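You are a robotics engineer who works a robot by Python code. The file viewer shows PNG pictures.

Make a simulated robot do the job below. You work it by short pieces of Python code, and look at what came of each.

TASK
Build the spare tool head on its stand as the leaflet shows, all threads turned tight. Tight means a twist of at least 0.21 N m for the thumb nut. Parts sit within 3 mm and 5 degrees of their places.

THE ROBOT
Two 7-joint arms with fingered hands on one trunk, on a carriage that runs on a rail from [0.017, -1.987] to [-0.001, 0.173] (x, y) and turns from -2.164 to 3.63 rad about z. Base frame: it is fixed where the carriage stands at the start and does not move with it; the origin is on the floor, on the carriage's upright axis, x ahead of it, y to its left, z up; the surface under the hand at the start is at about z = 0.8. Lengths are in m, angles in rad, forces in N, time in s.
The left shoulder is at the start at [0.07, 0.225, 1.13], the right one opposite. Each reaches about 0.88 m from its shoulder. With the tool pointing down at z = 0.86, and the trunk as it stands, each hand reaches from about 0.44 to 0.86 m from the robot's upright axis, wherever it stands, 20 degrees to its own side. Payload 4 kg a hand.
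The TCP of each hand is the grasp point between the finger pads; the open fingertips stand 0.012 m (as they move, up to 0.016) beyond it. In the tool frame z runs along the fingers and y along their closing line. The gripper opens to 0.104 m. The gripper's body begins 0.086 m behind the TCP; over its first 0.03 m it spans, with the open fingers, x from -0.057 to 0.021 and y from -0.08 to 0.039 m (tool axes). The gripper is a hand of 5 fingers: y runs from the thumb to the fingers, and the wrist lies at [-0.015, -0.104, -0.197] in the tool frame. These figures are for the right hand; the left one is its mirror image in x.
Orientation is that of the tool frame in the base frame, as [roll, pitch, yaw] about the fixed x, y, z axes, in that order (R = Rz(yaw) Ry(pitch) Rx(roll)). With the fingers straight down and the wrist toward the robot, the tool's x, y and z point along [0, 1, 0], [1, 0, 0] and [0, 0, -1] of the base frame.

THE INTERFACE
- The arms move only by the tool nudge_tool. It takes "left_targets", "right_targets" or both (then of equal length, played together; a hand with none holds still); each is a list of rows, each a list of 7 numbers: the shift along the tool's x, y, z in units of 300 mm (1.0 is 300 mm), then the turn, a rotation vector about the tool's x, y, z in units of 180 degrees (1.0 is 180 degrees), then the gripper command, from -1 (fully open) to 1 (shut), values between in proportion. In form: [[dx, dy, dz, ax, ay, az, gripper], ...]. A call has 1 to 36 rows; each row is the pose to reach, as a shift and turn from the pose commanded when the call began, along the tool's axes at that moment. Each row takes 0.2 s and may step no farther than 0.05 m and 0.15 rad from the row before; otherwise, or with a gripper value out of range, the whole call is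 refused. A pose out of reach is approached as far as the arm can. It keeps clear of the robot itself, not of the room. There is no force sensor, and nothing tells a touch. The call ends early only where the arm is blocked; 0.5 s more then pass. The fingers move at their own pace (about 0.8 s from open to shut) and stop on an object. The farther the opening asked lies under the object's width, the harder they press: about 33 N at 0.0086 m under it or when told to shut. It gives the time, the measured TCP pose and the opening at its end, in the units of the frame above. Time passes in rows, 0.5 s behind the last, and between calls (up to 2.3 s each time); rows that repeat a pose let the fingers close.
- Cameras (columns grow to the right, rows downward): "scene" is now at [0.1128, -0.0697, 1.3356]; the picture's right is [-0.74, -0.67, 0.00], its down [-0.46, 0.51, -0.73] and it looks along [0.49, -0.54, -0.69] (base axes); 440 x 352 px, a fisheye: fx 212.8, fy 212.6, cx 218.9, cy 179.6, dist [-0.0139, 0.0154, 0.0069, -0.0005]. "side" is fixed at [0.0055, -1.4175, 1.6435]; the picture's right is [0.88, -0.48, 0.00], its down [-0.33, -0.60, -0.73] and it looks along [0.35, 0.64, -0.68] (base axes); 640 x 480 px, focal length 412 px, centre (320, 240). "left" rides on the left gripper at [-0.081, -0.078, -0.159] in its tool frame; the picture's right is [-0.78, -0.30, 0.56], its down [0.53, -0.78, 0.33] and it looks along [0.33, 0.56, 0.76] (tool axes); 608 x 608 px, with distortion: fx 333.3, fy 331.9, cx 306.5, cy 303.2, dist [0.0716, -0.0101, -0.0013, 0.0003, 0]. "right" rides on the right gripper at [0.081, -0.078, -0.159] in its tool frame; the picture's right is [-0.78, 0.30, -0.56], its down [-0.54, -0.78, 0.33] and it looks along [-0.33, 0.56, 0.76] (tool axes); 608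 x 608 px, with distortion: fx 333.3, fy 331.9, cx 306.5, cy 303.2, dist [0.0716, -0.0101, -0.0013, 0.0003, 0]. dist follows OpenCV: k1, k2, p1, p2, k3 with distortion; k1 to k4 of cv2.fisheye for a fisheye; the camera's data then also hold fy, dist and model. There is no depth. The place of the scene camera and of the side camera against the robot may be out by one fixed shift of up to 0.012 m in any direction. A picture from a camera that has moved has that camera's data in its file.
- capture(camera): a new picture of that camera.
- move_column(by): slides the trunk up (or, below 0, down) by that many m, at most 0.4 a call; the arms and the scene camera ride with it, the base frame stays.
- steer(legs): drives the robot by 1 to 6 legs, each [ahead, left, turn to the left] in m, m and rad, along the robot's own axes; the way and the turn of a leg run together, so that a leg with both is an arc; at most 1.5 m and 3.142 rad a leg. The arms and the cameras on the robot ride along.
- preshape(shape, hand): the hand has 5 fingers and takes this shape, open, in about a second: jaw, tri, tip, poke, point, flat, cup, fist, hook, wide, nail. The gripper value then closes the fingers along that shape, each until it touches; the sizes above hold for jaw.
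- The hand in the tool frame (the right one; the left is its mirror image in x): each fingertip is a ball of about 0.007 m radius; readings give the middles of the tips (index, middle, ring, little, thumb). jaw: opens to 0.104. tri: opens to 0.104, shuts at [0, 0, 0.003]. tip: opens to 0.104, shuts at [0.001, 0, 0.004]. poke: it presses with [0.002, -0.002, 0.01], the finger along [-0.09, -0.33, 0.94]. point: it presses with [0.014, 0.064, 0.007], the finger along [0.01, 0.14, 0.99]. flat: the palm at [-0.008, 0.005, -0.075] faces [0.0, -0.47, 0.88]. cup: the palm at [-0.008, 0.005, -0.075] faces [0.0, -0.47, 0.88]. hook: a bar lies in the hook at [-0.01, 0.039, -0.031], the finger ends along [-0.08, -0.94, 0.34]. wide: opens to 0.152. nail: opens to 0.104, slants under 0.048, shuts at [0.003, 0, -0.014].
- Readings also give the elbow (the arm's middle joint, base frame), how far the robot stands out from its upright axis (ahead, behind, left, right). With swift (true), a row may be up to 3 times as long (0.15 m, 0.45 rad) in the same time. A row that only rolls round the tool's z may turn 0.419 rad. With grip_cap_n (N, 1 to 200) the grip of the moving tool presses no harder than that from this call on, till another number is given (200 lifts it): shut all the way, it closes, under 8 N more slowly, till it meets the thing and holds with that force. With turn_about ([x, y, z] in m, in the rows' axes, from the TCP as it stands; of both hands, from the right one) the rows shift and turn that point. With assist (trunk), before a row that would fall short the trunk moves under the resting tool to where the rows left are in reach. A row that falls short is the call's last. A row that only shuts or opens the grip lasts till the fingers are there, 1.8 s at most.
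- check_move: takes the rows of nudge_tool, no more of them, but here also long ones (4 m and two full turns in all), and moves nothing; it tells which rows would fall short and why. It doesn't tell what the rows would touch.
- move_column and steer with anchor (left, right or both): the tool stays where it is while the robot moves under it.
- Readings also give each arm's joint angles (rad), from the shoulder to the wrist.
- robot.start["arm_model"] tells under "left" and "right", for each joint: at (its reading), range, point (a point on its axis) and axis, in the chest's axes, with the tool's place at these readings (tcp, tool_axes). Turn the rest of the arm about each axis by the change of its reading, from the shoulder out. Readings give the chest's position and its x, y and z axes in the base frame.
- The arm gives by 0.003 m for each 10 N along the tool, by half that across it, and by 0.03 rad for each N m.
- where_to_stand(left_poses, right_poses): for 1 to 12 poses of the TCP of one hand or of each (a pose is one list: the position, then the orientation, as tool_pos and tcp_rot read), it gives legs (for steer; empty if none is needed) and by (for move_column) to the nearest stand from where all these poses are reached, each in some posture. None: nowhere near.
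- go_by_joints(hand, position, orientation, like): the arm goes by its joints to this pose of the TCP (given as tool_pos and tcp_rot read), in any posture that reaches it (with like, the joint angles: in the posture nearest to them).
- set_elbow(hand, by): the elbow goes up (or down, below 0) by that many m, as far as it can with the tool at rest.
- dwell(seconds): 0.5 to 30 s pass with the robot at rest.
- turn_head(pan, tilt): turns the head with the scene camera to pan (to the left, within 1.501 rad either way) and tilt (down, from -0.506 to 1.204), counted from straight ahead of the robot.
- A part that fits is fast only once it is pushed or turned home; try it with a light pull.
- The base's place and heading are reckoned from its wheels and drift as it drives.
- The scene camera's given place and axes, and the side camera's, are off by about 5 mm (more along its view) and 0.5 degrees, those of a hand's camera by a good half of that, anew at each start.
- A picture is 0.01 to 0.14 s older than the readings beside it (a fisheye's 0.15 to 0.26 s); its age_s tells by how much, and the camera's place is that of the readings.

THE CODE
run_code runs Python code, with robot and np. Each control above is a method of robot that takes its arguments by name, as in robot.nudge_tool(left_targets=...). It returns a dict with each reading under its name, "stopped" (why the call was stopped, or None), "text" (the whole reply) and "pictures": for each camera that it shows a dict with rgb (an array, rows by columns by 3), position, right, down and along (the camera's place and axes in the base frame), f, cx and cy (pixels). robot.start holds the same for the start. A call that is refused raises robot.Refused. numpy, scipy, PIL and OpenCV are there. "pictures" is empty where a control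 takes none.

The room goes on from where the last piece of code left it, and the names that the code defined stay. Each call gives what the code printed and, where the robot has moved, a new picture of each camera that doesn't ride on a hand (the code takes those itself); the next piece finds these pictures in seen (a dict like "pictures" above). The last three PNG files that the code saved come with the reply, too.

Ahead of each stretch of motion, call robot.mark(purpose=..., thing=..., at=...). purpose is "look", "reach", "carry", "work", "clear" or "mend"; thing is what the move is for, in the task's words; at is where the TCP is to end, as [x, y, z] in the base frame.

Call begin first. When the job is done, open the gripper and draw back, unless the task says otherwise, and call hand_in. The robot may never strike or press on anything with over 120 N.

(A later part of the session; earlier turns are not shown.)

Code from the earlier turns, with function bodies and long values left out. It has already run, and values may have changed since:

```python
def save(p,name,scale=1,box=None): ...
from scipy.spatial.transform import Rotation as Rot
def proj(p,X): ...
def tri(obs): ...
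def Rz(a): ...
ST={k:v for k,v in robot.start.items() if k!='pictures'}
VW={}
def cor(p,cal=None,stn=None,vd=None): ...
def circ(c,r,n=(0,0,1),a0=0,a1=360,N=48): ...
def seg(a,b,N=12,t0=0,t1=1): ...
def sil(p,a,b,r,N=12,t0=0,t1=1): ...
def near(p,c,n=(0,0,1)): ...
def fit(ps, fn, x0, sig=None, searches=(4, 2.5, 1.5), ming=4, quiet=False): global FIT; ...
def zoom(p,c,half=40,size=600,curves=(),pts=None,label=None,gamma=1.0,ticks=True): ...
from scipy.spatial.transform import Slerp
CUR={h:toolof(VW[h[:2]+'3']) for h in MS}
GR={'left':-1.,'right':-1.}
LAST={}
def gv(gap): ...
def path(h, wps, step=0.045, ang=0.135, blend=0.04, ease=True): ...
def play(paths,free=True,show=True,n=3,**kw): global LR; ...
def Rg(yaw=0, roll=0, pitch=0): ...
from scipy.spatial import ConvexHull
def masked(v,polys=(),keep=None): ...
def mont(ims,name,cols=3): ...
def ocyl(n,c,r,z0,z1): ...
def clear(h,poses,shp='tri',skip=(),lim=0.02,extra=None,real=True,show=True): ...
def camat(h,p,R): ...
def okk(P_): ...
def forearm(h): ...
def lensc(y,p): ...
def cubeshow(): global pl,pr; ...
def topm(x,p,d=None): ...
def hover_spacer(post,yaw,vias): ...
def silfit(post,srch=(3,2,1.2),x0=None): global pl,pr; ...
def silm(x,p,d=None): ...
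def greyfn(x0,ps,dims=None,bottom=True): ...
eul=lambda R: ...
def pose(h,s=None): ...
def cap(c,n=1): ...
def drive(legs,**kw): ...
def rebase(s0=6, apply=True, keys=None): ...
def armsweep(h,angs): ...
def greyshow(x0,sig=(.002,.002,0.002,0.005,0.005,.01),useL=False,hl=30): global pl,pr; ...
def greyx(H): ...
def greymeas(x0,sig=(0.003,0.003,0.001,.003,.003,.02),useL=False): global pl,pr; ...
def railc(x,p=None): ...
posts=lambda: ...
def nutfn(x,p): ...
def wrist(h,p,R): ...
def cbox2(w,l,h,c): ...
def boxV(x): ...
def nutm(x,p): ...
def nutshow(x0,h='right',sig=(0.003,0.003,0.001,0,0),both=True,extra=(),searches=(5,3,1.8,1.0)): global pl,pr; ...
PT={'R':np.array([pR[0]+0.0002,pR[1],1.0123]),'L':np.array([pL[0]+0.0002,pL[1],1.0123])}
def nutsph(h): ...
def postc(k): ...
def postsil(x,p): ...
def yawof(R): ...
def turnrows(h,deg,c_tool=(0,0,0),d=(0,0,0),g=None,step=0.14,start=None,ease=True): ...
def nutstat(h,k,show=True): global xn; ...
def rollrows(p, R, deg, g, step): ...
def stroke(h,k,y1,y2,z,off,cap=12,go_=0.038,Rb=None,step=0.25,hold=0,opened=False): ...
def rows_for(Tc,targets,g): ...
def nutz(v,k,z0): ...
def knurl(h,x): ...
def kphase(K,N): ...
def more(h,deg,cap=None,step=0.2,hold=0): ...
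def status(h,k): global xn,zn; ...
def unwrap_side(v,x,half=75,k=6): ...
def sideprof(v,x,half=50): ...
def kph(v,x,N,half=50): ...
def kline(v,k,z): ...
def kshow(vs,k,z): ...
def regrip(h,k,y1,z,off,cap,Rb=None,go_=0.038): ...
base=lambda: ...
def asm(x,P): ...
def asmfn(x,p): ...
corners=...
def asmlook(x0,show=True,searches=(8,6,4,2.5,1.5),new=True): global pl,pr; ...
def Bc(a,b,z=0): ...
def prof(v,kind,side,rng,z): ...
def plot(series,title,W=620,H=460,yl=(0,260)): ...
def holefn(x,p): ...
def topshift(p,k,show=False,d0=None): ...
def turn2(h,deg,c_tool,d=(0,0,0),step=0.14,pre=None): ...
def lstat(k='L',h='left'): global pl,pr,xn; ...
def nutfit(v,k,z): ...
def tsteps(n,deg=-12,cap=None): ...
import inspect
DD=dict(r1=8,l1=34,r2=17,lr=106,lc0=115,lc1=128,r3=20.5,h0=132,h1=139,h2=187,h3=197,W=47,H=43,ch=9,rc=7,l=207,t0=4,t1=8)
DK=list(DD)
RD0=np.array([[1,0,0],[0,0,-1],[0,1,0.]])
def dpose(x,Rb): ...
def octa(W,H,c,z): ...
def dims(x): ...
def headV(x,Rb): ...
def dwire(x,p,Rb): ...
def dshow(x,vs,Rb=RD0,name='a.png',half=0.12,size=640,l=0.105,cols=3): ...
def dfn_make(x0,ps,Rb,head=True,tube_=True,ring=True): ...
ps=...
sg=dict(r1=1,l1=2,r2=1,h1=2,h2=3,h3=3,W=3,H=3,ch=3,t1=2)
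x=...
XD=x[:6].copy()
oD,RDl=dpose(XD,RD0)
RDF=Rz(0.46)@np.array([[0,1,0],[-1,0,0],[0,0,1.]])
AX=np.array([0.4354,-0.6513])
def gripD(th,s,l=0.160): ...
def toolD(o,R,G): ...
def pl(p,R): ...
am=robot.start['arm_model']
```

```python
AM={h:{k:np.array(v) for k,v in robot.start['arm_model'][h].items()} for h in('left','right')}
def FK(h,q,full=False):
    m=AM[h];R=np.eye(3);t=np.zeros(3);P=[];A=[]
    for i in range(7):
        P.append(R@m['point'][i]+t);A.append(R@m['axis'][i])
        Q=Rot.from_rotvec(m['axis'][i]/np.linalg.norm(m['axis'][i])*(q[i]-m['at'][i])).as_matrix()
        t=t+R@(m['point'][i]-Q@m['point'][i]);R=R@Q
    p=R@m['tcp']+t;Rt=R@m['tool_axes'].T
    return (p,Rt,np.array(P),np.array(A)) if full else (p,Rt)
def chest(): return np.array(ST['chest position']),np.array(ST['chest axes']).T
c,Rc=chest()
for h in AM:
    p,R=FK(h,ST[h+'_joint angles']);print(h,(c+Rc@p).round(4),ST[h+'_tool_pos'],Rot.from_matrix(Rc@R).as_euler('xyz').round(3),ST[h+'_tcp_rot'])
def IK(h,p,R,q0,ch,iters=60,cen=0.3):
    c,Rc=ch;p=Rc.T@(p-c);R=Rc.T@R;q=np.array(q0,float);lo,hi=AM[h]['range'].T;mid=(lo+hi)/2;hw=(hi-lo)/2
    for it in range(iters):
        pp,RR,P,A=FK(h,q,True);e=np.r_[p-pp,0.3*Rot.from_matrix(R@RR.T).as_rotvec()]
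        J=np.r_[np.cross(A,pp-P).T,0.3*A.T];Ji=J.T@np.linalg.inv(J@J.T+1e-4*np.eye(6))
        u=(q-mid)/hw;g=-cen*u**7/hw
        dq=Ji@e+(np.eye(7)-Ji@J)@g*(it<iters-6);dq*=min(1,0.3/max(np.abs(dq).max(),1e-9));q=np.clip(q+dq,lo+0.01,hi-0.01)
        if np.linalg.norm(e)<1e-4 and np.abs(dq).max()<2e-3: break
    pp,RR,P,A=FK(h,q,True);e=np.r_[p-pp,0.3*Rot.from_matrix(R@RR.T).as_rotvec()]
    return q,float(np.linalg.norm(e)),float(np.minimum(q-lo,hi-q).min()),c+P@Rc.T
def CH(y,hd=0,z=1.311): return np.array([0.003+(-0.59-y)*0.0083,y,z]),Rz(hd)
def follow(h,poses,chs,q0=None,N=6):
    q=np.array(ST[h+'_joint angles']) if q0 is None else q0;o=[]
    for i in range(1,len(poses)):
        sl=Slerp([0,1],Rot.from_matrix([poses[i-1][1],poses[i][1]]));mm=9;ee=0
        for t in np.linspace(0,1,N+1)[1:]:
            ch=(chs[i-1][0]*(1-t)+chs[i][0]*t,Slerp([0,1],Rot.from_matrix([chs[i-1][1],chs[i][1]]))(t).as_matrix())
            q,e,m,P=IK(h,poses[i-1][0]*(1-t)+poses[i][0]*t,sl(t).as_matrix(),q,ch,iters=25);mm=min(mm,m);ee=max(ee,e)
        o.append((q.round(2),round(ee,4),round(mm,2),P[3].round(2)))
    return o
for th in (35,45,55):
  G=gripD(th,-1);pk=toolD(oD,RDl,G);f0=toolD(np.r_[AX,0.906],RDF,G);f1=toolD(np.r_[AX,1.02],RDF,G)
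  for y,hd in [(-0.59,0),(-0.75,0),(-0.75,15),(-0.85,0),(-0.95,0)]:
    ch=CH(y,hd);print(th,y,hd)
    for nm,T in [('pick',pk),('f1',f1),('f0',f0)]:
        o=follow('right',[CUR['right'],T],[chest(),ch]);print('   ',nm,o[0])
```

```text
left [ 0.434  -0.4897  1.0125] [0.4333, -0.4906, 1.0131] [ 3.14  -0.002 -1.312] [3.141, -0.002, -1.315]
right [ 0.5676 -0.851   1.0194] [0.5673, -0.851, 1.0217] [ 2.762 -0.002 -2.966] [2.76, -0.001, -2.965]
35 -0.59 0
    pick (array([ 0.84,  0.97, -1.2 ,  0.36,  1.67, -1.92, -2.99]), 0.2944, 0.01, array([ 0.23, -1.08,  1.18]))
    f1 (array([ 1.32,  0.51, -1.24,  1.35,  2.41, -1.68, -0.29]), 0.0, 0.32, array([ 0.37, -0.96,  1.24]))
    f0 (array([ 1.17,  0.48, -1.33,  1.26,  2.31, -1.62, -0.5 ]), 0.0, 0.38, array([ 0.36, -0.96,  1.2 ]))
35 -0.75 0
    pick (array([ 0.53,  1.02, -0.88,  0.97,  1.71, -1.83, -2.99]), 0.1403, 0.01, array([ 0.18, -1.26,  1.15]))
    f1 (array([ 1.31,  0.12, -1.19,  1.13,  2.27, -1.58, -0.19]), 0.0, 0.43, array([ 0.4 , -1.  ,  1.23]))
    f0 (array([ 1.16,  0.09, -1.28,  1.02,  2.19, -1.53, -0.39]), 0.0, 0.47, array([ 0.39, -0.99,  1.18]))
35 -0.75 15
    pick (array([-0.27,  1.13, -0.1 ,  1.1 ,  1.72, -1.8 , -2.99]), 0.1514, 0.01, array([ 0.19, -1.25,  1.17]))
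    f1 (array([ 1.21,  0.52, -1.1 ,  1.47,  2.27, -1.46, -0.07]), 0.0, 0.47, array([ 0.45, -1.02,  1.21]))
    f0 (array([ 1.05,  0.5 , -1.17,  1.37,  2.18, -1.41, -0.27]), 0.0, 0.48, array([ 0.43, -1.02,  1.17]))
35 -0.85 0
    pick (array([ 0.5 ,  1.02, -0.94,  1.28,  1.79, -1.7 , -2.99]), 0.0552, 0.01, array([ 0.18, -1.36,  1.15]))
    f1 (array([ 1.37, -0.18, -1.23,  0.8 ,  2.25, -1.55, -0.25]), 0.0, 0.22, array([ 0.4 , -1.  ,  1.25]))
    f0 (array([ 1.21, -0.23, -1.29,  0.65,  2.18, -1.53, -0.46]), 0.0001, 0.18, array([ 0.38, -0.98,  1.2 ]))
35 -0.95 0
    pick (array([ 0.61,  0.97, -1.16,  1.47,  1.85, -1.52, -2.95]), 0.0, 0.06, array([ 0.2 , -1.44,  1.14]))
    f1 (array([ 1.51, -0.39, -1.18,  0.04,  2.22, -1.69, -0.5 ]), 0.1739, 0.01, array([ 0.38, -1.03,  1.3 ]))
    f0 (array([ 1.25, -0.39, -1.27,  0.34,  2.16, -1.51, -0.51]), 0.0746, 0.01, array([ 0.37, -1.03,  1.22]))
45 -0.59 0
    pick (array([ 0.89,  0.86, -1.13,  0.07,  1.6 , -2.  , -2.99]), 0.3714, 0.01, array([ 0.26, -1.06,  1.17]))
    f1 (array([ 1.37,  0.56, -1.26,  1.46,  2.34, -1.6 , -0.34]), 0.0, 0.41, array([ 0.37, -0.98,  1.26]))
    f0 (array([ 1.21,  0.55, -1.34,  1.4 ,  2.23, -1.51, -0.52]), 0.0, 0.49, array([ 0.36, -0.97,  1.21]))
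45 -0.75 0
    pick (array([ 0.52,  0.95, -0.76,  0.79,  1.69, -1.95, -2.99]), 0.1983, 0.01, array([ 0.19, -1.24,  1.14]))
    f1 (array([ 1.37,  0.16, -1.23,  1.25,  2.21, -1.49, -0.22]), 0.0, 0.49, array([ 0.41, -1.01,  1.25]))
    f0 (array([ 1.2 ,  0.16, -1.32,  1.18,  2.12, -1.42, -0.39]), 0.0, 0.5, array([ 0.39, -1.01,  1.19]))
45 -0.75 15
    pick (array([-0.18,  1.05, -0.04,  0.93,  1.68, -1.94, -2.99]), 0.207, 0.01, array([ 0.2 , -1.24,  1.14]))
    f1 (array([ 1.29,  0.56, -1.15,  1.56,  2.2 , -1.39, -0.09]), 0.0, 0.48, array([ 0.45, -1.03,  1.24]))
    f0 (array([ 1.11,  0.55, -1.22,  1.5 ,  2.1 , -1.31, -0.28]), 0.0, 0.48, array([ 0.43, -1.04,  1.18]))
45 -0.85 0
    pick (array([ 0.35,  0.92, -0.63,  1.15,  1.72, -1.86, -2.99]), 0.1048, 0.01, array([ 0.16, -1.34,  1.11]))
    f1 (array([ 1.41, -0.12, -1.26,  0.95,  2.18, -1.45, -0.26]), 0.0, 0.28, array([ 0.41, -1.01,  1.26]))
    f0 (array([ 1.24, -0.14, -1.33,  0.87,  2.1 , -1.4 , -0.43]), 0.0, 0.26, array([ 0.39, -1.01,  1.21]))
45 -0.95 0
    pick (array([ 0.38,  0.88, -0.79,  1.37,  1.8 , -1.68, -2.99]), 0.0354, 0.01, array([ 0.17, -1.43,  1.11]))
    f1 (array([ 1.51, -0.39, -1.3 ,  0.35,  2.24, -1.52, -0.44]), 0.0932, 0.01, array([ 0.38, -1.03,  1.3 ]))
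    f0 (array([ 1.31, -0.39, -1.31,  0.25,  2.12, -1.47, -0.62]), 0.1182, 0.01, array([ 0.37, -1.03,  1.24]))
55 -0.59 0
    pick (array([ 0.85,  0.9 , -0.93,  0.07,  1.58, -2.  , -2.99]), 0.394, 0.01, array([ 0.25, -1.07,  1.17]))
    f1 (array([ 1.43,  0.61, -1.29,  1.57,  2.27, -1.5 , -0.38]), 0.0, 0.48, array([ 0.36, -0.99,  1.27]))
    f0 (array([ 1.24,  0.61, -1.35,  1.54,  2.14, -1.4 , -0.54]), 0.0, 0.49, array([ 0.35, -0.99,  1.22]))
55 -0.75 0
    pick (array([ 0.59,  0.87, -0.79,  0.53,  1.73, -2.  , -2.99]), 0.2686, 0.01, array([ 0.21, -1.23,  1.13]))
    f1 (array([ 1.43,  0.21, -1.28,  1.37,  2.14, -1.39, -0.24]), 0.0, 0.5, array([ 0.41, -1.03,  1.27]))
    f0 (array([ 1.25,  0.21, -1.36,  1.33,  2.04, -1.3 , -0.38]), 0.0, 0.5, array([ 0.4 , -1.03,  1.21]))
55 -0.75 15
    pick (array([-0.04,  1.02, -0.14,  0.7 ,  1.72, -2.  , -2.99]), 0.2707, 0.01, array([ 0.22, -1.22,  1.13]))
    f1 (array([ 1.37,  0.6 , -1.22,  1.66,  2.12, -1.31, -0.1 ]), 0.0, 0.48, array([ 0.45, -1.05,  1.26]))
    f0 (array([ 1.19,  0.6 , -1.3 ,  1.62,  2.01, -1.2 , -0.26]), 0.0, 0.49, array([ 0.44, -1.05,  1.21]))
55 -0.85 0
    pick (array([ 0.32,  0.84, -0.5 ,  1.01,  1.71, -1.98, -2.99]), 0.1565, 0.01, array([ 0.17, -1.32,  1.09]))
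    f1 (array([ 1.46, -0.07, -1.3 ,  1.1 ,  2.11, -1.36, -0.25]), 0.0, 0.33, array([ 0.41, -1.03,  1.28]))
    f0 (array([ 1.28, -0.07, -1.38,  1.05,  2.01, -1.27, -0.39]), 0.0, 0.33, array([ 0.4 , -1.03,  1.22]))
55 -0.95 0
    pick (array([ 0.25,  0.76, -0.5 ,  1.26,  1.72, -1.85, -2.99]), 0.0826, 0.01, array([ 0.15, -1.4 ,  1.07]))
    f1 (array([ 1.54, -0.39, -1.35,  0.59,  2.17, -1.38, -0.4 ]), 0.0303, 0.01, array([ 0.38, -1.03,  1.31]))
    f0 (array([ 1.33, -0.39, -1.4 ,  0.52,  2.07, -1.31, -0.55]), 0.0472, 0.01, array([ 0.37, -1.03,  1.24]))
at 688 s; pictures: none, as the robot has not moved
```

```python
for th in (30,40):
  G=gripD(th,-1);pk=toolD(oD,RDl,G);print(th,pk[0].round(3),wrist('right',*pk).round(3))
  for y,hd,z in [(-1.0,0,1.311),(-1.05,0,1.311),(-1.1,0,1.311),(-1.2,0,1.311),(-1.0,0,1.2),(-1.1,0,1.2),(-1.1,15,1.311),(-1.2,30,1.311),(-1.0,-15,1.311),(-0.9,-30,1.311),(-0.75,-30,1.311)]:
    ch=CH(y,hd,z);o=follow('right',[CUR['right'],pk],[chest(),ch]);print('   ',y,hd,z,o[0])
print('left')
for th in (35,45):
  G=gripD(th,1);pk=toolD(oD,RDl,G);f0=toolD(np.r_[AX,0.906],RDF,G);f1=toolD(np.r_[AX,1.02],RDF,G)
  for y,hd,z in [(-1.2,0,1.311),(-1.3,0,1.311),(-1.1,-30,1.311),(-1.0,-30,1.311)]:
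    ch=CH(y,hd,z);o=follow('left',[CUR['left'],(CUR['left'][0],Rg(-80)),pk],[chest(),chest(),ch]);print('   ',th,y,hd,z,o[-1])
print('right yaw0')
for th in (35,45):
  G=gripD(th,1);pk=toolD(oD,RDl,G);f0=toolD(np.r_[AX,0.906],RDF,G);f1=toolD(np.r_[AX,1.02],RDF,G)
  for y,hd,z in [(-0.75,0,1.311),(-0.85,0,1.311)]:
    ch=CH(y,hd,z);o=follow('right',[CUR['right'],pk],[chest(),ch]);print('   ',th,y,hd,z,o[-1])
  for y,hd,z in [(-0.59,0,1.311),(-0.4,0,1.311),(-0.3,0,1.311),(-0.59,0,1.44),(-0.4,0,1.44),(-0.59,30,1.44)]:
    ch=CH(y,hd,z);o=follow('right',[CUR['right'],(np.array([0.45,-0.8,1.15]),Rg(0)),f1,f0],[chest(),chest(),ch,ch]);print('   put',th,y,hd,z,o[-2:])
```

```text
30 [ 0.364 -1.221  0.824] [ 0.461 -1.307  1.005]
    -1.0 0 1.311 (array([ 0.74,  0.9 , -1.34,  1.56,  1.82, -1.43, -2.74]), 0.0, 0.26, array([ 0.23, -1.48,  1.15]))
    -1.05 0 1.311 (array([ 0.75,  0.82, -1.35,  1.58,  1.79, -1.39, -2.63]), 0.0, 0.37, array([ 0.25, -1.51,  1.13]))
    -1.1 0 1.311 (array([ 0.77,  0.72, -1.38,  1.59,  1.77, -1.35, -2.53]), 0.0, 0.47, array([ 0.27, -1.53,  1.12]))
    -1.2 0 1.311 (array([ 0.8 ,  0.5 , -1.43,  1.53,  1.72, -1.29, -2.37]), 0.0, 0.5, array([ 0.3 , -1.57,  1.1 ]))
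    -1.0 0 1.2 (array([ 0.9 ,  1.05, -1.31,  1.81,  1.95, -1.52, -2.56]), 0.0, 0.44, array([ 0.23, -1.51,  1.09]))
    -1.1 0 1.2 (array([ 0.92,  0.83, -1.33,  1.84,  1.88, -1.44, -2.33]), 0.0, 0.48, array([ 0.27, -1.56,  1.06]))
    -1.1 15 1.311 (array([ 0.51,  1.03, -1.19,  1.77,  1.79, -1.21, -2.52]), 0.0, 0.47, array([ 0.3 , -1.55,  1.15]))
    -1.2 30 1.311 (array([ 0.39,  1.11, -1.16,  1.89,  1.77, -0.95, -2.33]), 0.0, 0.46, array([ 0.39, -1.58,  1.16]))
    -1.0 -15 1.311 (array([ 0.92,  0.55, -1.47,  1.32,  1.8 , -1.55, -2.79]), 0.0, 0.22, array([ 0.2 , -1.45,  1.13]))
    -0.9 -30 1.311 (array([ 1.02,  0.25, -1.51,  0.85,  1.73, -1.76, -2.99]), 0.044, 0.01, array([ 0.17, -1.33,  1.14]))
    -0.75 -30 1.311 (array([ 1.11,  0.11, -1.56,  0.14,  1.66, -1.88, -2.99]), 0.2181, 0.01, array([ 0.21, -1.15,  1.16]))
40 [ 0.364 -1.222  0.823] [ 0.458 -1.338  0.989]
    -1.0 0 1.311 (array([ 0.55,  0.89, -1.08,  1.49,  1.84, -1.51, -2.93]), 0.0, 0.08, array([ 0.2 , -1.48,  1.12]))
    -1.05 0 1.311 (array([ 0.58,  0.82, -1.14,  1.53,  1.83, -1.44, -2.82]), 0.0, 0.18, array([ 0.22, -1.51,  1.11]))
    -1.1 0 1.311 (array([ 0.63,  0.74, -1.21,  1.55,  1.81, -1.38, -2.73]), 0.0, 0.27, array([ 0.24, -1.54,  1.1 ]))
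    -1.2 0 1.311 (array([ 0.68,  0.54, -1.29,  1.52,  1.75, -1.29, -2.56]), 0.0, 0.44, array([ 0.27, -1.58,  1.08]))
    -1.0 0 1.2 (array([ 0.72,  1.06, -1.12,  1.76,  2.  , -1.54, -2.74]), 0.0, 0.26, array([ 0.2 , -1.51,  1.07]))
    -1.1 0 1.2 (array([ 0.79,  0.87, -1.2 ,  1.82,  1.94, -1.42, -2.52]), 0.0, 0.47, array([ 0.25, -1.57,  1.04]))
    -1.1 15 1.311 (array([ 0.27,  1.02, -0.92,  1.73,  1.84, -1.25, -2.74]), 0.0, 0.26, array([ 0.27, -1.55,  1.13]))
    -1.2 30 1.311 (array([ 0.11,  1.09, -0.87,  1.86,  1.85, -0.95, -2.6 ]), 0.0, 0.41, array([ 0.36, -1.6 ,  1.14]))
    -1.0 -15 1.311 (array([ 0.83,  0.57, -1.36,  1.26,  1.85, -1.58, -2.97]), 0.0001, 0.03, array([ 0.19, -1.45,  1.11]))
    -0.9 -30 1.311 (array([ 0.96,  0.23, -1.35,  0.72,  1.7 , -1.85, -2.99]), 0.0986, 0.01, array([ 0.17, -1.32,  1.12]))
    -0.75 -30 1.311 (array([ 1.08,  0.26, -1.44,  0.37,  1.7 , -1.94, -2.99]), 0.2129, 0.01, array([ 0.17, -1.19,  1.16]))
left
    35 -1.2 0 1.311 (array([ 0.61,  0.03, -1.68,  1.61, -0.1 , -1.98,  1.24]), 0.0, 0.03, array([ 0.27, -0.99,  1.03]))
    35 -1.3 0 1.311 (array([ 0.48,  0.33, -1.54,  1.87, -0.27, -1.92,  1.11]), 0.0, 0.09, array([ 0.23, -0.99,  1.02]))
    35 -1.1 -30 1.311 (array([ 1.05,  0.08, -2.02,  1.62,  0.74, -1.96,  2.02]), 0.0007, 0.01, array([ 0.44, -1.08,  1.13]))
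    35 -1.0 -30 1.311 (array([ 1.01, -0.16, -1.91,  1.22,  0.7 , -1.92,  1.82]), 0.0, 0.09, array([ 0.38, -1.04,  1.13]))
    45 -1.2 0 1.311 (array([ 0.59, -0.07, -1.7 ,  1.47, -0.15, -2.  ,  1.15]), 0.0239, 0.01, array([ 0.27, -1.02,  1.03]))
    45 -1.3 0 1.311 (array([ 0.39,  0.23, -1.47,  1.75, -0.45, -1.99,  0.92]), 0.0, 0.02, array([ 0.21, -1.02,  1.  ]))
    45 -1.1 -30 1.311 (array([ 1.15, -0.09, -2.2 ,  1.46,  1.01, -1.91,  2.01]), 0.0, 0.02, array([ 0.42, -1.13,  1.16]))
    45 -1.0 -30 1.311 (array([ 1.01, -0.29, -2.  ,  1.  ,  0.79, -1.94,  1.69]), 0.0001, 0.06, array([ 0.35, -1.07,  1.13]))
right yaw0
    35 -0.75 0 1.311 (array([-0.63,  1.04,  0.11,  1.48,  2.18, -0.57, -0.67]), 0.0, 0.37, array([-0.01, -1.27,  1.16]))
    35 -0.85 0 1.311 (array([-0.61,  1.21, -0.2 ,  1.76,  2.2 , -0.15, -0.53]), 0.0, 0.41, array([ 0.02, -1.39,  1.2 ]))
   put 35 -0.59 0 1.311 [(array([ 2.06, -0.22, -2.56,  1.09,  2.65, -2.  ,  1.95]), 0.0574, 0.01, array([ 0.37, -0.73,  1.45])), (array([ 1.77, -0.18, -2.45,  1.02,  2.44, -2.  ,  2.07]), 0.0491, 0.01, array([ 0.4 , -0.74,  1.36]))]
   put 35 -0.4 0 1.311 [(array([ 2.14,  0.23, -2.56,  1.43,  2.28, -2.  ,  1.84]), 0.0303, 0.01, array([ 0.36, -0.69,  1.48])), (array([ 1.84,  0.29, -2.45,  1.37,  2.11, -1.99,  1.98]), 0.0191, 0.01, array([ 0.39, -0.71,  1.38]))]
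   put 35 -0.3 0 1.311 [(array([ 2.15,  0.45, -2.56,  1.45,  2.04, -2.  ,  1.72]), 0.0466, 0.01, array([ 0.34, -0.66,  1.47])), (array([ 1.86,  0.5 , -2.47,  1.39,  1.9 , -2.  ,  1.84]), 0.0346, 0.01, array([ 0.37, -0.68,  1.38]))]
   put 35 -0.59 0 1.44 [(array([ 1.73, -0.17, -2.44,  1.  ,  2.41, -2.  ,  2.08]), 0.0233, 0.01, array([ 0.4 , -0.74,  1.48])), (array([ 1.39, -0.21, -2.36,  0.71,  2.15, -2.  ,  2.04]), 0.0227, 0.01, array([ 0.4 , -0.73,  1.37]))]
   put 35 -0.4 0 1.44 [(array([ 1.8 ,  0.3 , -2.42,  1.35,  2.08, -2.  ,  1.99]), 0.0001, 0.01, array([ 0.4 , -0.71,  1.5 ])), (array([ 1.5 ,  0.26, -2.34,  1.13,  1.91, -1.93,  1.98]), 0.0, 0.03, array([ 0.4, -0.7,  1.4]))]
   put 35 -0.59 30 1.44 [(array([ 1.8 ,  0.7 , -2.33,  1.64,  2.29, -1.92,  2.47]), 0.0, 0.09, array([ 0.51, -0.8 ,  1.49])), (array([ 1.48,  0.65, -2.23,  1.44,  2.12, -1.84,  2.41]), 0.0, 0.1, array([ 0.51, -0.78,  1.4 ]))]
    45 -0.75 0 1.311 (array([-0.49,  0.89,  0.19,  1.32,  2.16, -0.85, -0.7 ]), 0.0, 0.37, array([-0.01, -1.24,  1.12]))
    45 -0.85 0 1.311 (array([-0.6 ,  0.95,  0.02,  1.63,  2.17, -0.5 , -0.58]), 0.0, 0.39, array([-0.02, -1.35,  1.14]))
   put 45 -0.59 0 1.311 [(array([ 2.11, -0.13, -2.4 ,  1.23,  2.53, -2.  ,  2.15]), 0.0191, 0.01, array([ 0.37, -0.76,  1.47])), (array([ 1.8 , -0.07, -2.28,  1.19,  2.3 , -1.98,  2.3 ]), 0.0136, 0.01, array([ 0.41, -0.78,  1.37]))]
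   put 45 -0.4 0 1.311 [(array([ 2.18,  0.33, -2.48,  1.55,  2.2 , -2.  ,  2.03]), 0.0007, 0.01, array([ 0.35, -0.72,  1.49])), (array([ 1.9 ,  0.37, -2.39,  1.51,  2.04, -1.91,  2.15]), 0.0, 0.03, array([ 0.38, -0.73,  1.4 ]))]
   put 45 -0.3 0 1.311 [(array([ 2.22,  0.53, -2.56,  1.57,  1.99, -2.  ,  1.87]), 0.0026, 0.01, array([ 0.32, -0.69,  1.48])), (array([ 1.91,  0.59, -2.42,  1.53,  1.83, -1.93,  2.  ]), 0.001, 0.01, array([ 0.35, -0.7 ,  1.39]))]
   put 45 -0.59 0 1.44 [(array([ 1.76, -0.07, -2.26,  1.18,  2.26, -1.98,  2.31]), 0.0001, 0.03, array([ 0.41, -0.78,  1.49])), (array([ 1.46, -0.1 , -2.23,  0.96,  2.04, -1.94,  2.28]), 0.0001, 0.04, array([ 0.41, -0.76,  1.39]))]
   put 45 -0.4 0 1.44 [(array([ 1.85,  0.38, -2.36,  1.49,  2.  , -1.91,  2.16]), 0.0, 0.1, array([ 0.38, -0.74,  1.51])), (array([ 1.55,  0.35, -2.29,  1.31,  1.83, -1.84,  2.17]), 0.0, 0.12, array([ 0.4 , -0.73,  1.42]))]
   put 45 -0.59 30 1.44 [(array([ 1.87,  0.74, -2.32,  1.76,  2.21, -1.84,  2.62]), 0.0, 0.13, array([ 0.51, -0.81,  1.5 ])), (array([ 1.53,  0.7 , -2.21,  1.58,  2.03, -1.75,  2.59]), 0.0, 0.18, array([ 0.51, -0.79,  1.42]))]
at 688 s; pictures: none, as the robot has not moved
```

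```python
DAX=np.array([0.4354,-0.6513]);AX=np.array([0.005,-0.591,0])
ims=[]
G=gripD(35,-1,0.157);pk=toolD(oD,RDl,G)
pts=[np.array([[0.25,-1.53,1.12],[0.46,-1.32,1.0],[0.364,-1.22,0.82]]),(np.array([[0.31,-1.57,1.25],[0.58,-1.53,1.16],[0.568,-1.36,1.02]]),1),(np.array([[0.28,-1.3,0.8],[0.93,-1.3,0.8],[0.93,-1.7,0.8],[0.28,-1.7,0.8],[0.28,-1.3,0.8]]),2)]
for v in ['sc0','sc1','sc3','sc146']:
    p=cor(v);print(v,p['position'].round(2));ims.append(zoom(p,np.array([0.45,-1.45,1.0]),half=110,size=900,curves=pts))
mont(ims,'a.png',2)
```

```text
sc0 [ 0.12 -0.06  1.33]
sc1 [ 0.12 -0.29  1.33]
sc3 [ 0.14 -0.59  1.41]
sc146 [ 0.13 -0.59  1.5 ]
at 688 s; pictures: a.png
```

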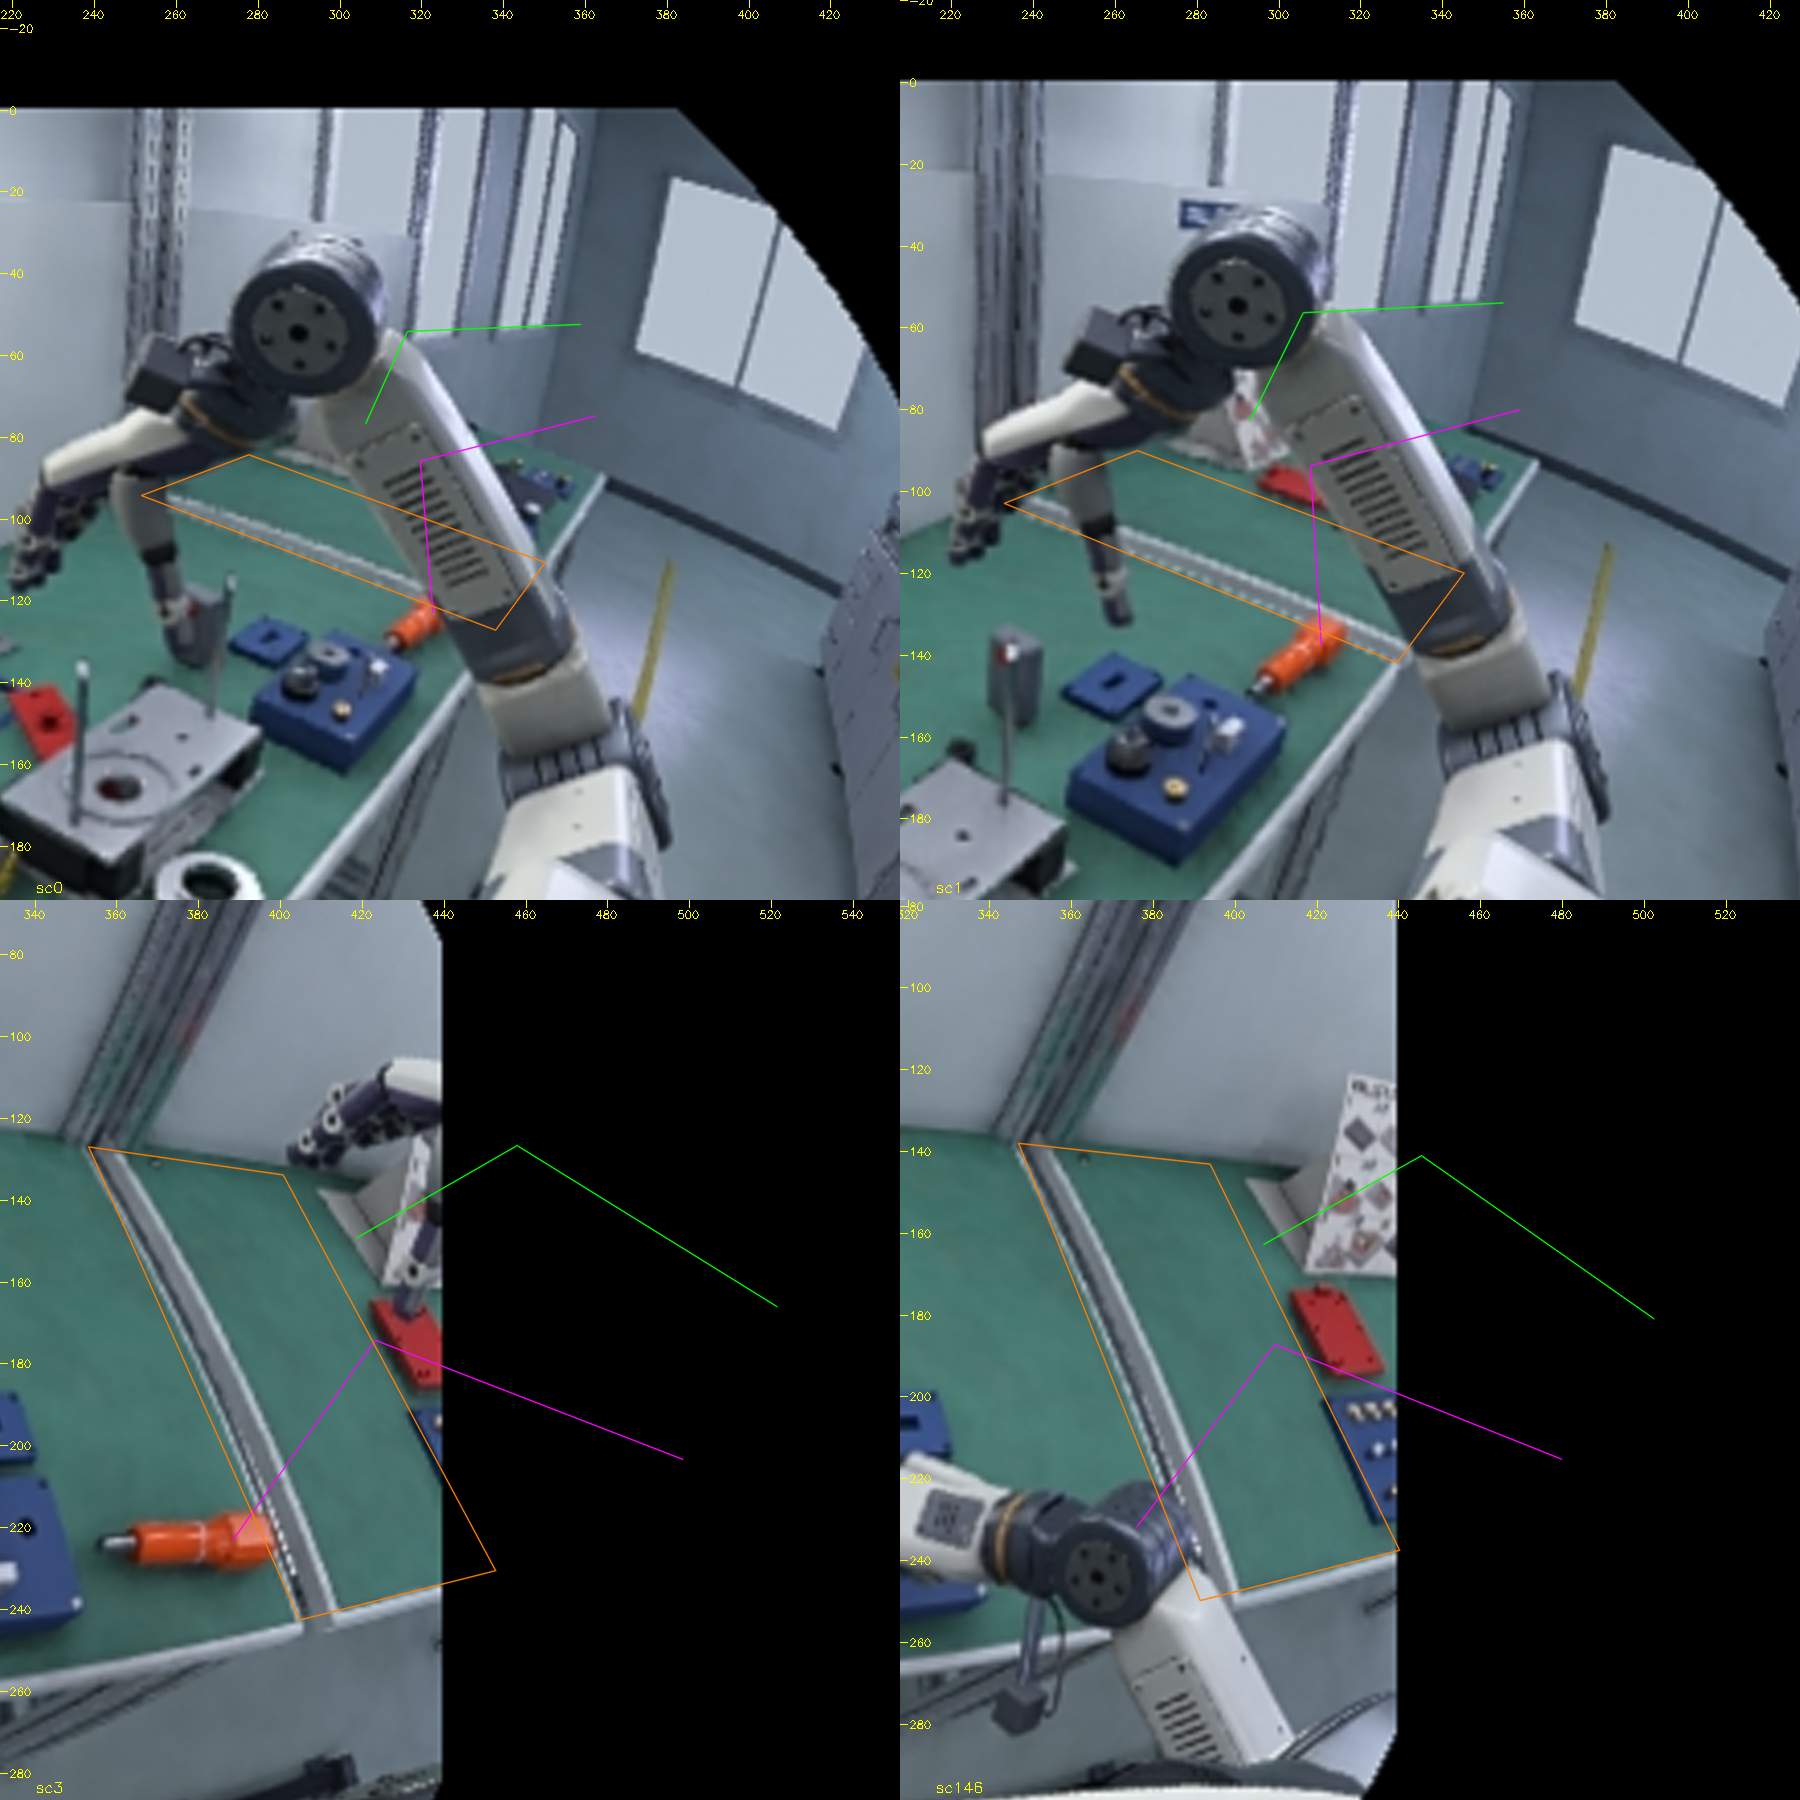

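```python
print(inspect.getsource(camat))
ocyl('nutLon',PT['L'],0.014,0.9988,1.014)
YC=-0.70;ch=CH(YC);q0=np.array(ST['left_joint angles']);res=[]
TG=np.array([[*DAX,0.93],[*DAX,1.0],[*DAX,1.12],[*DAX,1.2],[0.487,-0.631,0.858]])
for yaw in (-100,-120,-140):
  for roll in (-30,-15,0,15):
    for pitch in (0,15,30):
      for cam in [(0.58,-0.38,1.12),(0.60,-0.40,1.10),(0.56,-0.36,1.12)]:
        R=Rg(yaw,roll,pitch);p=np.array(cam)-R@[-0.081,-0.078,-0.159]
        q,e,m,P=IK('left',p,R,q0,ch)
        if e>1e-3 or m<0.25: continue
        u=proj(camat('left',p,R),TG);b=clear('left',[(p,R,gv(0.048))],lim=0.1,show=False);dm=min([v[0] for v in b.values()]+[0.1])
        res.append((yaw,roll,pitch,cam,p.round(3),round(m,2),u.round().astype(int).tolist(),round(dm,3),P[3].round(2)))
for r in res: print(r)
```

```text
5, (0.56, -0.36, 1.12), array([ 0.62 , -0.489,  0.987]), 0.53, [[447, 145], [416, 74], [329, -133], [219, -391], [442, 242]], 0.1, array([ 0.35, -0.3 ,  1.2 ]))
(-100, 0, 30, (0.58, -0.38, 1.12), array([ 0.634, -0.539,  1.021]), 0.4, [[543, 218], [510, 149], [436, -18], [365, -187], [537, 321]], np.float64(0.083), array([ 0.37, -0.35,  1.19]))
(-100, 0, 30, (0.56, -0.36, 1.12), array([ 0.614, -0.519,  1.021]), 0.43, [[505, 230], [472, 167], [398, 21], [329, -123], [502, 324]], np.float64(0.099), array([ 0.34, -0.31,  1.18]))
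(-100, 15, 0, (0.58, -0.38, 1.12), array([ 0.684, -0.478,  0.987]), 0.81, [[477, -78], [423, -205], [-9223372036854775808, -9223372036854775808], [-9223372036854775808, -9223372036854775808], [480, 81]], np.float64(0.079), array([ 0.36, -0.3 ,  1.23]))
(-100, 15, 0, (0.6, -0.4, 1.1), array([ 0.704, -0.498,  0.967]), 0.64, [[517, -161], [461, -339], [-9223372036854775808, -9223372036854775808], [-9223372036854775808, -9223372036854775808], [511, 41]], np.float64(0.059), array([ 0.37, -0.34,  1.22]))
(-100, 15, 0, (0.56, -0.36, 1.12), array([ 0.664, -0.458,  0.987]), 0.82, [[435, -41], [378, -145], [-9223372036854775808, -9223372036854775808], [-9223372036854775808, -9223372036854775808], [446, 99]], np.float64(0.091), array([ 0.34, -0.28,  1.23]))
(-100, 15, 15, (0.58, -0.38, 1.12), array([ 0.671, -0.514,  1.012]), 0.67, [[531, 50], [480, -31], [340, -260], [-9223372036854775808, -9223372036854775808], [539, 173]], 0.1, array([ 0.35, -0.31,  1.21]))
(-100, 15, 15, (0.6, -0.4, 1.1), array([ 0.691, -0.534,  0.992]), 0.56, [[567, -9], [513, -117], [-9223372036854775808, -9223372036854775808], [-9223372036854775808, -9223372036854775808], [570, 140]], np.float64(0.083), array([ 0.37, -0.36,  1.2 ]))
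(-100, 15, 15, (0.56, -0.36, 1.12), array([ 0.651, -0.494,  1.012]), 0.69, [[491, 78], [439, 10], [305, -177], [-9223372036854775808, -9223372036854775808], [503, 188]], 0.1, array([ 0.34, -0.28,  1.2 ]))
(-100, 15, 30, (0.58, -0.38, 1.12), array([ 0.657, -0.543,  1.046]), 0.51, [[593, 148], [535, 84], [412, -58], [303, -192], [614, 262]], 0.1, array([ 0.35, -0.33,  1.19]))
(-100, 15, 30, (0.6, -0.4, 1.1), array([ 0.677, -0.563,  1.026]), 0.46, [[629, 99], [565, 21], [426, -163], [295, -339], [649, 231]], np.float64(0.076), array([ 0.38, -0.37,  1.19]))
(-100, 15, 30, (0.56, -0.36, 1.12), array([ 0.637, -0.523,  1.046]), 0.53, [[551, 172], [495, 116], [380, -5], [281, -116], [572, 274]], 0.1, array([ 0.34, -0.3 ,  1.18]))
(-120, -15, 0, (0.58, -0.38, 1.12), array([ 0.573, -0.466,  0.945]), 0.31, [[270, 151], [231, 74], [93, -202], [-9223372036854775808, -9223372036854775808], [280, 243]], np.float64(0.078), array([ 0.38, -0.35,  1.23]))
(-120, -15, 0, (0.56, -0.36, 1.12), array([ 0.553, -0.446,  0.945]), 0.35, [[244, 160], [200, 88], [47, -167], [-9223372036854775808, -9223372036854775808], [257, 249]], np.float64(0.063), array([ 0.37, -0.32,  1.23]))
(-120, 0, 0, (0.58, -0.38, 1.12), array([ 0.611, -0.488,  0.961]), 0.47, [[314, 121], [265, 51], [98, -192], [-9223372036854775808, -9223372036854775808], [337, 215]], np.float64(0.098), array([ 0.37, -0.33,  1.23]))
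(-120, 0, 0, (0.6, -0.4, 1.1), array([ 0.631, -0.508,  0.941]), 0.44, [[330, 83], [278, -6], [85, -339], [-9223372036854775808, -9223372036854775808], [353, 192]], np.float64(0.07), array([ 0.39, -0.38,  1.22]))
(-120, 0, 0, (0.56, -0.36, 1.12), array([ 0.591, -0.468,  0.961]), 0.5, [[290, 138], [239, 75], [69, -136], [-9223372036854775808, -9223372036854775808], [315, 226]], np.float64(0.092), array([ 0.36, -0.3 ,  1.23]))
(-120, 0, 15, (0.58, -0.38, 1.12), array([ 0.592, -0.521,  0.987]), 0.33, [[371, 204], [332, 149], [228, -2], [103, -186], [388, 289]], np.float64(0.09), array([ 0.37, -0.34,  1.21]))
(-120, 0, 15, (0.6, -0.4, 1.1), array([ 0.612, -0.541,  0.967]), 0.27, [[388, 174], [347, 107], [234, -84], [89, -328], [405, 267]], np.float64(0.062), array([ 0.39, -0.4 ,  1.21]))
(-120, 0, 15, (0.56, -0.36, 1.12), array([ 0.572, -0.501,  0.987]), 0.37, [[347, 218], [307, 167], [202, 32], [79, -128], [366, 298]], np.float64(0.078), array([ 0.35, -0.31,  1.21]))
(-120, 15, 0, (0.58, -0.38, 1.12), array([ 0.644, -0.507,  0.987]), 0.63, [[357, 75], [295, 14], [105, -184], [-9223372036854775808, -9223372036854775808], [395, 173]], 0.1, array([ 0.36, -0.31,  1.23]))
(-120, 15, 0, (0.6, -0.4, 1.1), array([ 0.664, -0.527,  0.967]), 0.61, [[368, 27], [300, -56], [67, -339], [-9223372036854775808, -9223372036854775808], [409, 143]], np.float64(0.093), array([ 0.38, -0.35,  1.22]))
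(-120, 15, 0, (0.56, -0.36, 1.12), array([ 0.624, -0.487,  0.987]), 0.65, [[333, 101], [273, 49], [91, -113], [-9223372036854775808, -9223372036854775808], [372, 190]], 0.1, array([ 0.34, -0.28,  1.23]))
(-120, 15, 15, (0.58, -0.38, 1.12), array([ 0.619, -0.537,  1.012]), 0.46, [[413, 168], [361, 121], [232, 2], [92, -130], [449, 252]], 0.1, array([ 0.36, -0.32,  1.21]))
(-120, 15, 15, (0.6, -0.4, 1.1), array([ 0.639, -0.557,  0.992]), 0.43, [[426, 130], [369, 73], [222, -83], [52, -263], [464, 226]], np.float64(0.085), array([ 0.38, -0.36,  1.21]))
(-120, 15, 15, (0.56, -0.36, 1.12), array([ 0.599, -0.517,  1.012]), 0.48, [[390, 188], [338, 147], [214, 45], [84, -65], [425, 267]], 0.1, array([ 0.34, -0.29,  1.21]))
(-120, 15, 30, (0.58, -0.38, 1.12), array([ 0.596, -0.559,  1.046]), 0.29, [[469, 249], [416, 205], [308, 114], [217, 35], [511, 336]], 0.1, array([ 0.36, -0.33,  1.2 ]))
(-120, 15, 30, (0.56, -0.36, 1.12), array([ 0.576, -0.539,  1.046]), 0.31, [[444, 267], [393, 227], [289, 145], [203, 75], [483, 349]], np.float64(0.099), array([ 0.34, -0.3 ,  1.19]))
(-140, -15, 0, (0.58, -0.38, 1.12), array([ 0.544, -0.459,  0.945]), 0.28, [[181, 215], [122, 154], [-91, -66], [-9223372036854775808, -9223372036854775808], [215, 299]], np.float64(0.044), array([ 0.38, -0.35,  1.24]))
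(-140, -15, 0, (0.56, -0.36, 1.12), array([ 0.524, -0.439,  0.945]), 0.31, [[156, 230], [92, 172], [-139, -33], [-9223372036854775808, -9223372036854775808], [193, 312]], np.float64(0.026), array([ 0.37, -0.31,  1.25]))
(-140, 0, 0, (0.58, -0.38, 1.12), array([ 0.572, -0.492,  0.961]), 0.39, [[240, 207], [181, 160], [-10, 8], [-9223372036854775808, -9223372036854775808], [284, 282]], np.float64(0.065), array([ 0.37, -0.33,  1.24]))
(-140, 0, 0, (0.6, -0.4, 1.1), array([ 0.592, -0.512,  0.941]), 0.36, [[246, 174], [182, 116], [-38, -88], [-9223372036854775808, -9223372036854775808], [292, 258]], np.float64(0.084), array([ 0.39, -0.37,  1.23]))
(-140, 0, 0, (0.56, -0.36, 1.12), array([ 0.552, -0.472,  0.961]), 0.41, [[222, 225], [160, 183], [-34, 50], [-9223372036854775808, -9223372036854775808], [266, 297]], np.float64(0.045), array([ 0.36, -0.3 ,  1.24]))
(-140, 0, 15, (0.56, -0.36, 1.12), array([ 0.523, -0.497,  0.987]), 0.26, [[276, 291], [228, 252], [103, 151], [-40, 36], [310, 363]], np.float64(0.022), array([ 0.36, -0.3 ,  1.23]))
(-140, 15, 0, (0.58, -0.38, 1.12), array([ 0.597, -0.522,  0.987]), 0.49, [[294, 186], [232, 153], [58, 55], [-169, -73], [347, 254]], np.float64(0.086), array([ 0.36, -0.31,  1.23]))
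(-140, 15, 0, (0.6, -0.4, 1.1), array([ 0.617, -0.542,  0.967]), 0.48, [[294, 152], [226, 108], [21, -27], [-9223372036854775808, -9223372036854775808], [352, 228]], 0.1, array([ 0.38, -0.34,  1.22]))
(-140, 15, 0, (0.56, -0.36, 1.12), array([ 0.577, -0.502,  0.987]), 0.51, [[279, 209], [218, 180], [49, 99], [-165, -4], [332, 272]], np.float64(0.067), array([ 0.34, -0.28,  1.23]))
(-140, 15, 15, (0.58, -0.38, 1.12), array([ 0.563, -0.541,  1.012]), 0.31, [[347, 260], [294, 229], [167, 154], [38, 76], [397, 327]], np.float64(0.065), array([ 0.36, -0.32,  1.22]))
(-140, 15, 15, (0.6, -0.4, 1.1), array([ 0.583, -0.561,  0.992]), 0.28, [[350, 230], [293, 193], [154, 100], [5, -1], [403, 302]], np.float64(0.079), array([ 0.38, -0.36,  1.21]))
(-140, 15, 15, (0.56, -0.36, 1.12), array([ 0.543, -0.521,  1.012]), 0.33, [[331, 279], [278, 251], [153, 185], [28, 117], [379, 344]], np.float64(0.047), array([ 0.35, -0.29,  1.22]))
at 688 s; pictures: none, as the robot has not moved
```

```python
OBS2=(np.array([0.585,-0.505,0.99]),Rg(-120,0,15))
dy=-0.59-YC
p0=CUR['left'][0]
vl=path('left',[(p0+[0,0,0.055],None,None,0.03),(np.array([0.53,-0.42,1.065]),Rg(-138,0,8),None),(OBS2[0]+[0,dy,0],OBS2[1],None)],blend=0.03)
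okk({'left':vl});clear('left',vl,lim=0.06,real=False)
sw=[(OBS2[0]+[0,d,0],OBS2[1],GR['left']) for d in np.linspace(dy,-0.4,27)];clear('left',sw,lim=0.08)
sw=[(CUR['right'][0]+[0,d,0],CUR['right'][1],GR['right']) for d in np.linspace(0,-0.51,27)];clear('right',sw,lim=0.1)
print(len(vl))
```

```text
every row is in reach
left clear: {'nutLon': (np.float64(13.2), 'index', 0), 'top': (np.float64(18.5), 'middle', 0), 'postL': (np.float64(22.7), 'index', 0), 'silL': (np.float64(32.2), 'index', 0), 'cube': (np.float64(43.0), 'middle', 0)}
left clear: {'box': (np.float64(74.5), 'thumb', 24)}
right clear: {'box': (np.float64(98.9), 'thumb', 0)}
9
at 688 s; pictures: scene, side
```

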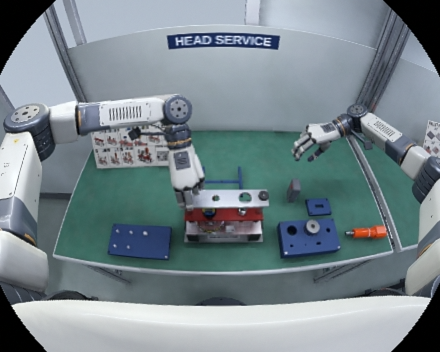

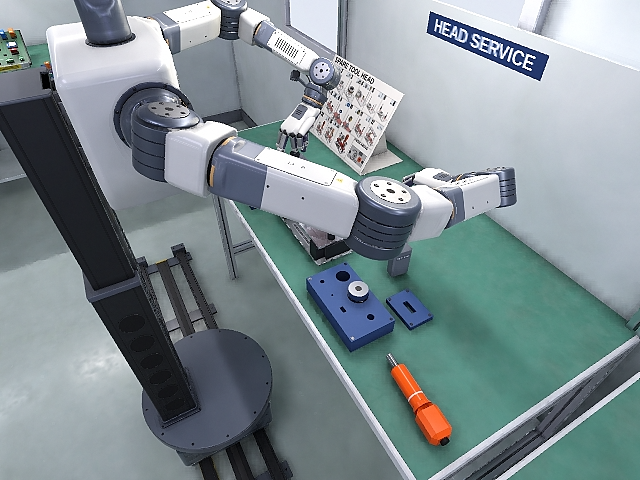

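```python
robot.mark(purpose="clear",thing="left thumb nut",at=[0.585,-0.395,0.99])
play({'left':vl});forearm('left');print(ST['left_joint angles'])
xa=asmlook(np.zeros(6));corners(xa)
save(VW[LAST['left']]['rgb'],'l.png')
```

```text
left le485 t 690.7 p [ 0.5857 -0.3931  0.9876] rot [   0.07  -15.17 -119.98] meas-cmd [ 2.6  3.6 -0. ] [ 0.18  0.06 -0.07] gap 0.0492 chest z 1.3153
left forearm {} wrist [ 0.6744 -0.2689  1.1505] elbow [ 0.3766 -0.2176  1.2485]
[1.358, 0.511, -1.735, 0.737, 2.503, -1.593, -1.997]
le486 6 lm, med 0.47 [-0.1 -0.   0.4  0.2  0.   0.1]
ri487 4 lm, med 0.18 [ 0.2  0.4  0.1 -0.6  0.2 -0.6]
fit [ 0.0001 -0.0004 -0.0001  0.0004 -0.0031 -0.0007] sd [0.13 0.24 0.09 1.02 1.07 1.18] inl 325/480 med 0.26
[ 0.1 -0.4 -0.1] [ 0.02 -0.18 -0.04]
FL [ 0.2 -0.3 -0.2] BL [ 0.2 -0.4  0.1] FR [ 0.  -0.3 -0.3] BR [ 0.  -0.4  0.1] nut moved [-0.5 -0.4 -0.2]
FL [ 0.2 -0.3 -0.2] BL [ 0.2 -0.4  0.1] FR [ 0.  -0.3 -0.3] BR [ 0.  -0.4  0.1] nut moved [-0.5 -0.4 -0.2]
at 691 s; pictures: scene, side, a.png, l.png
```

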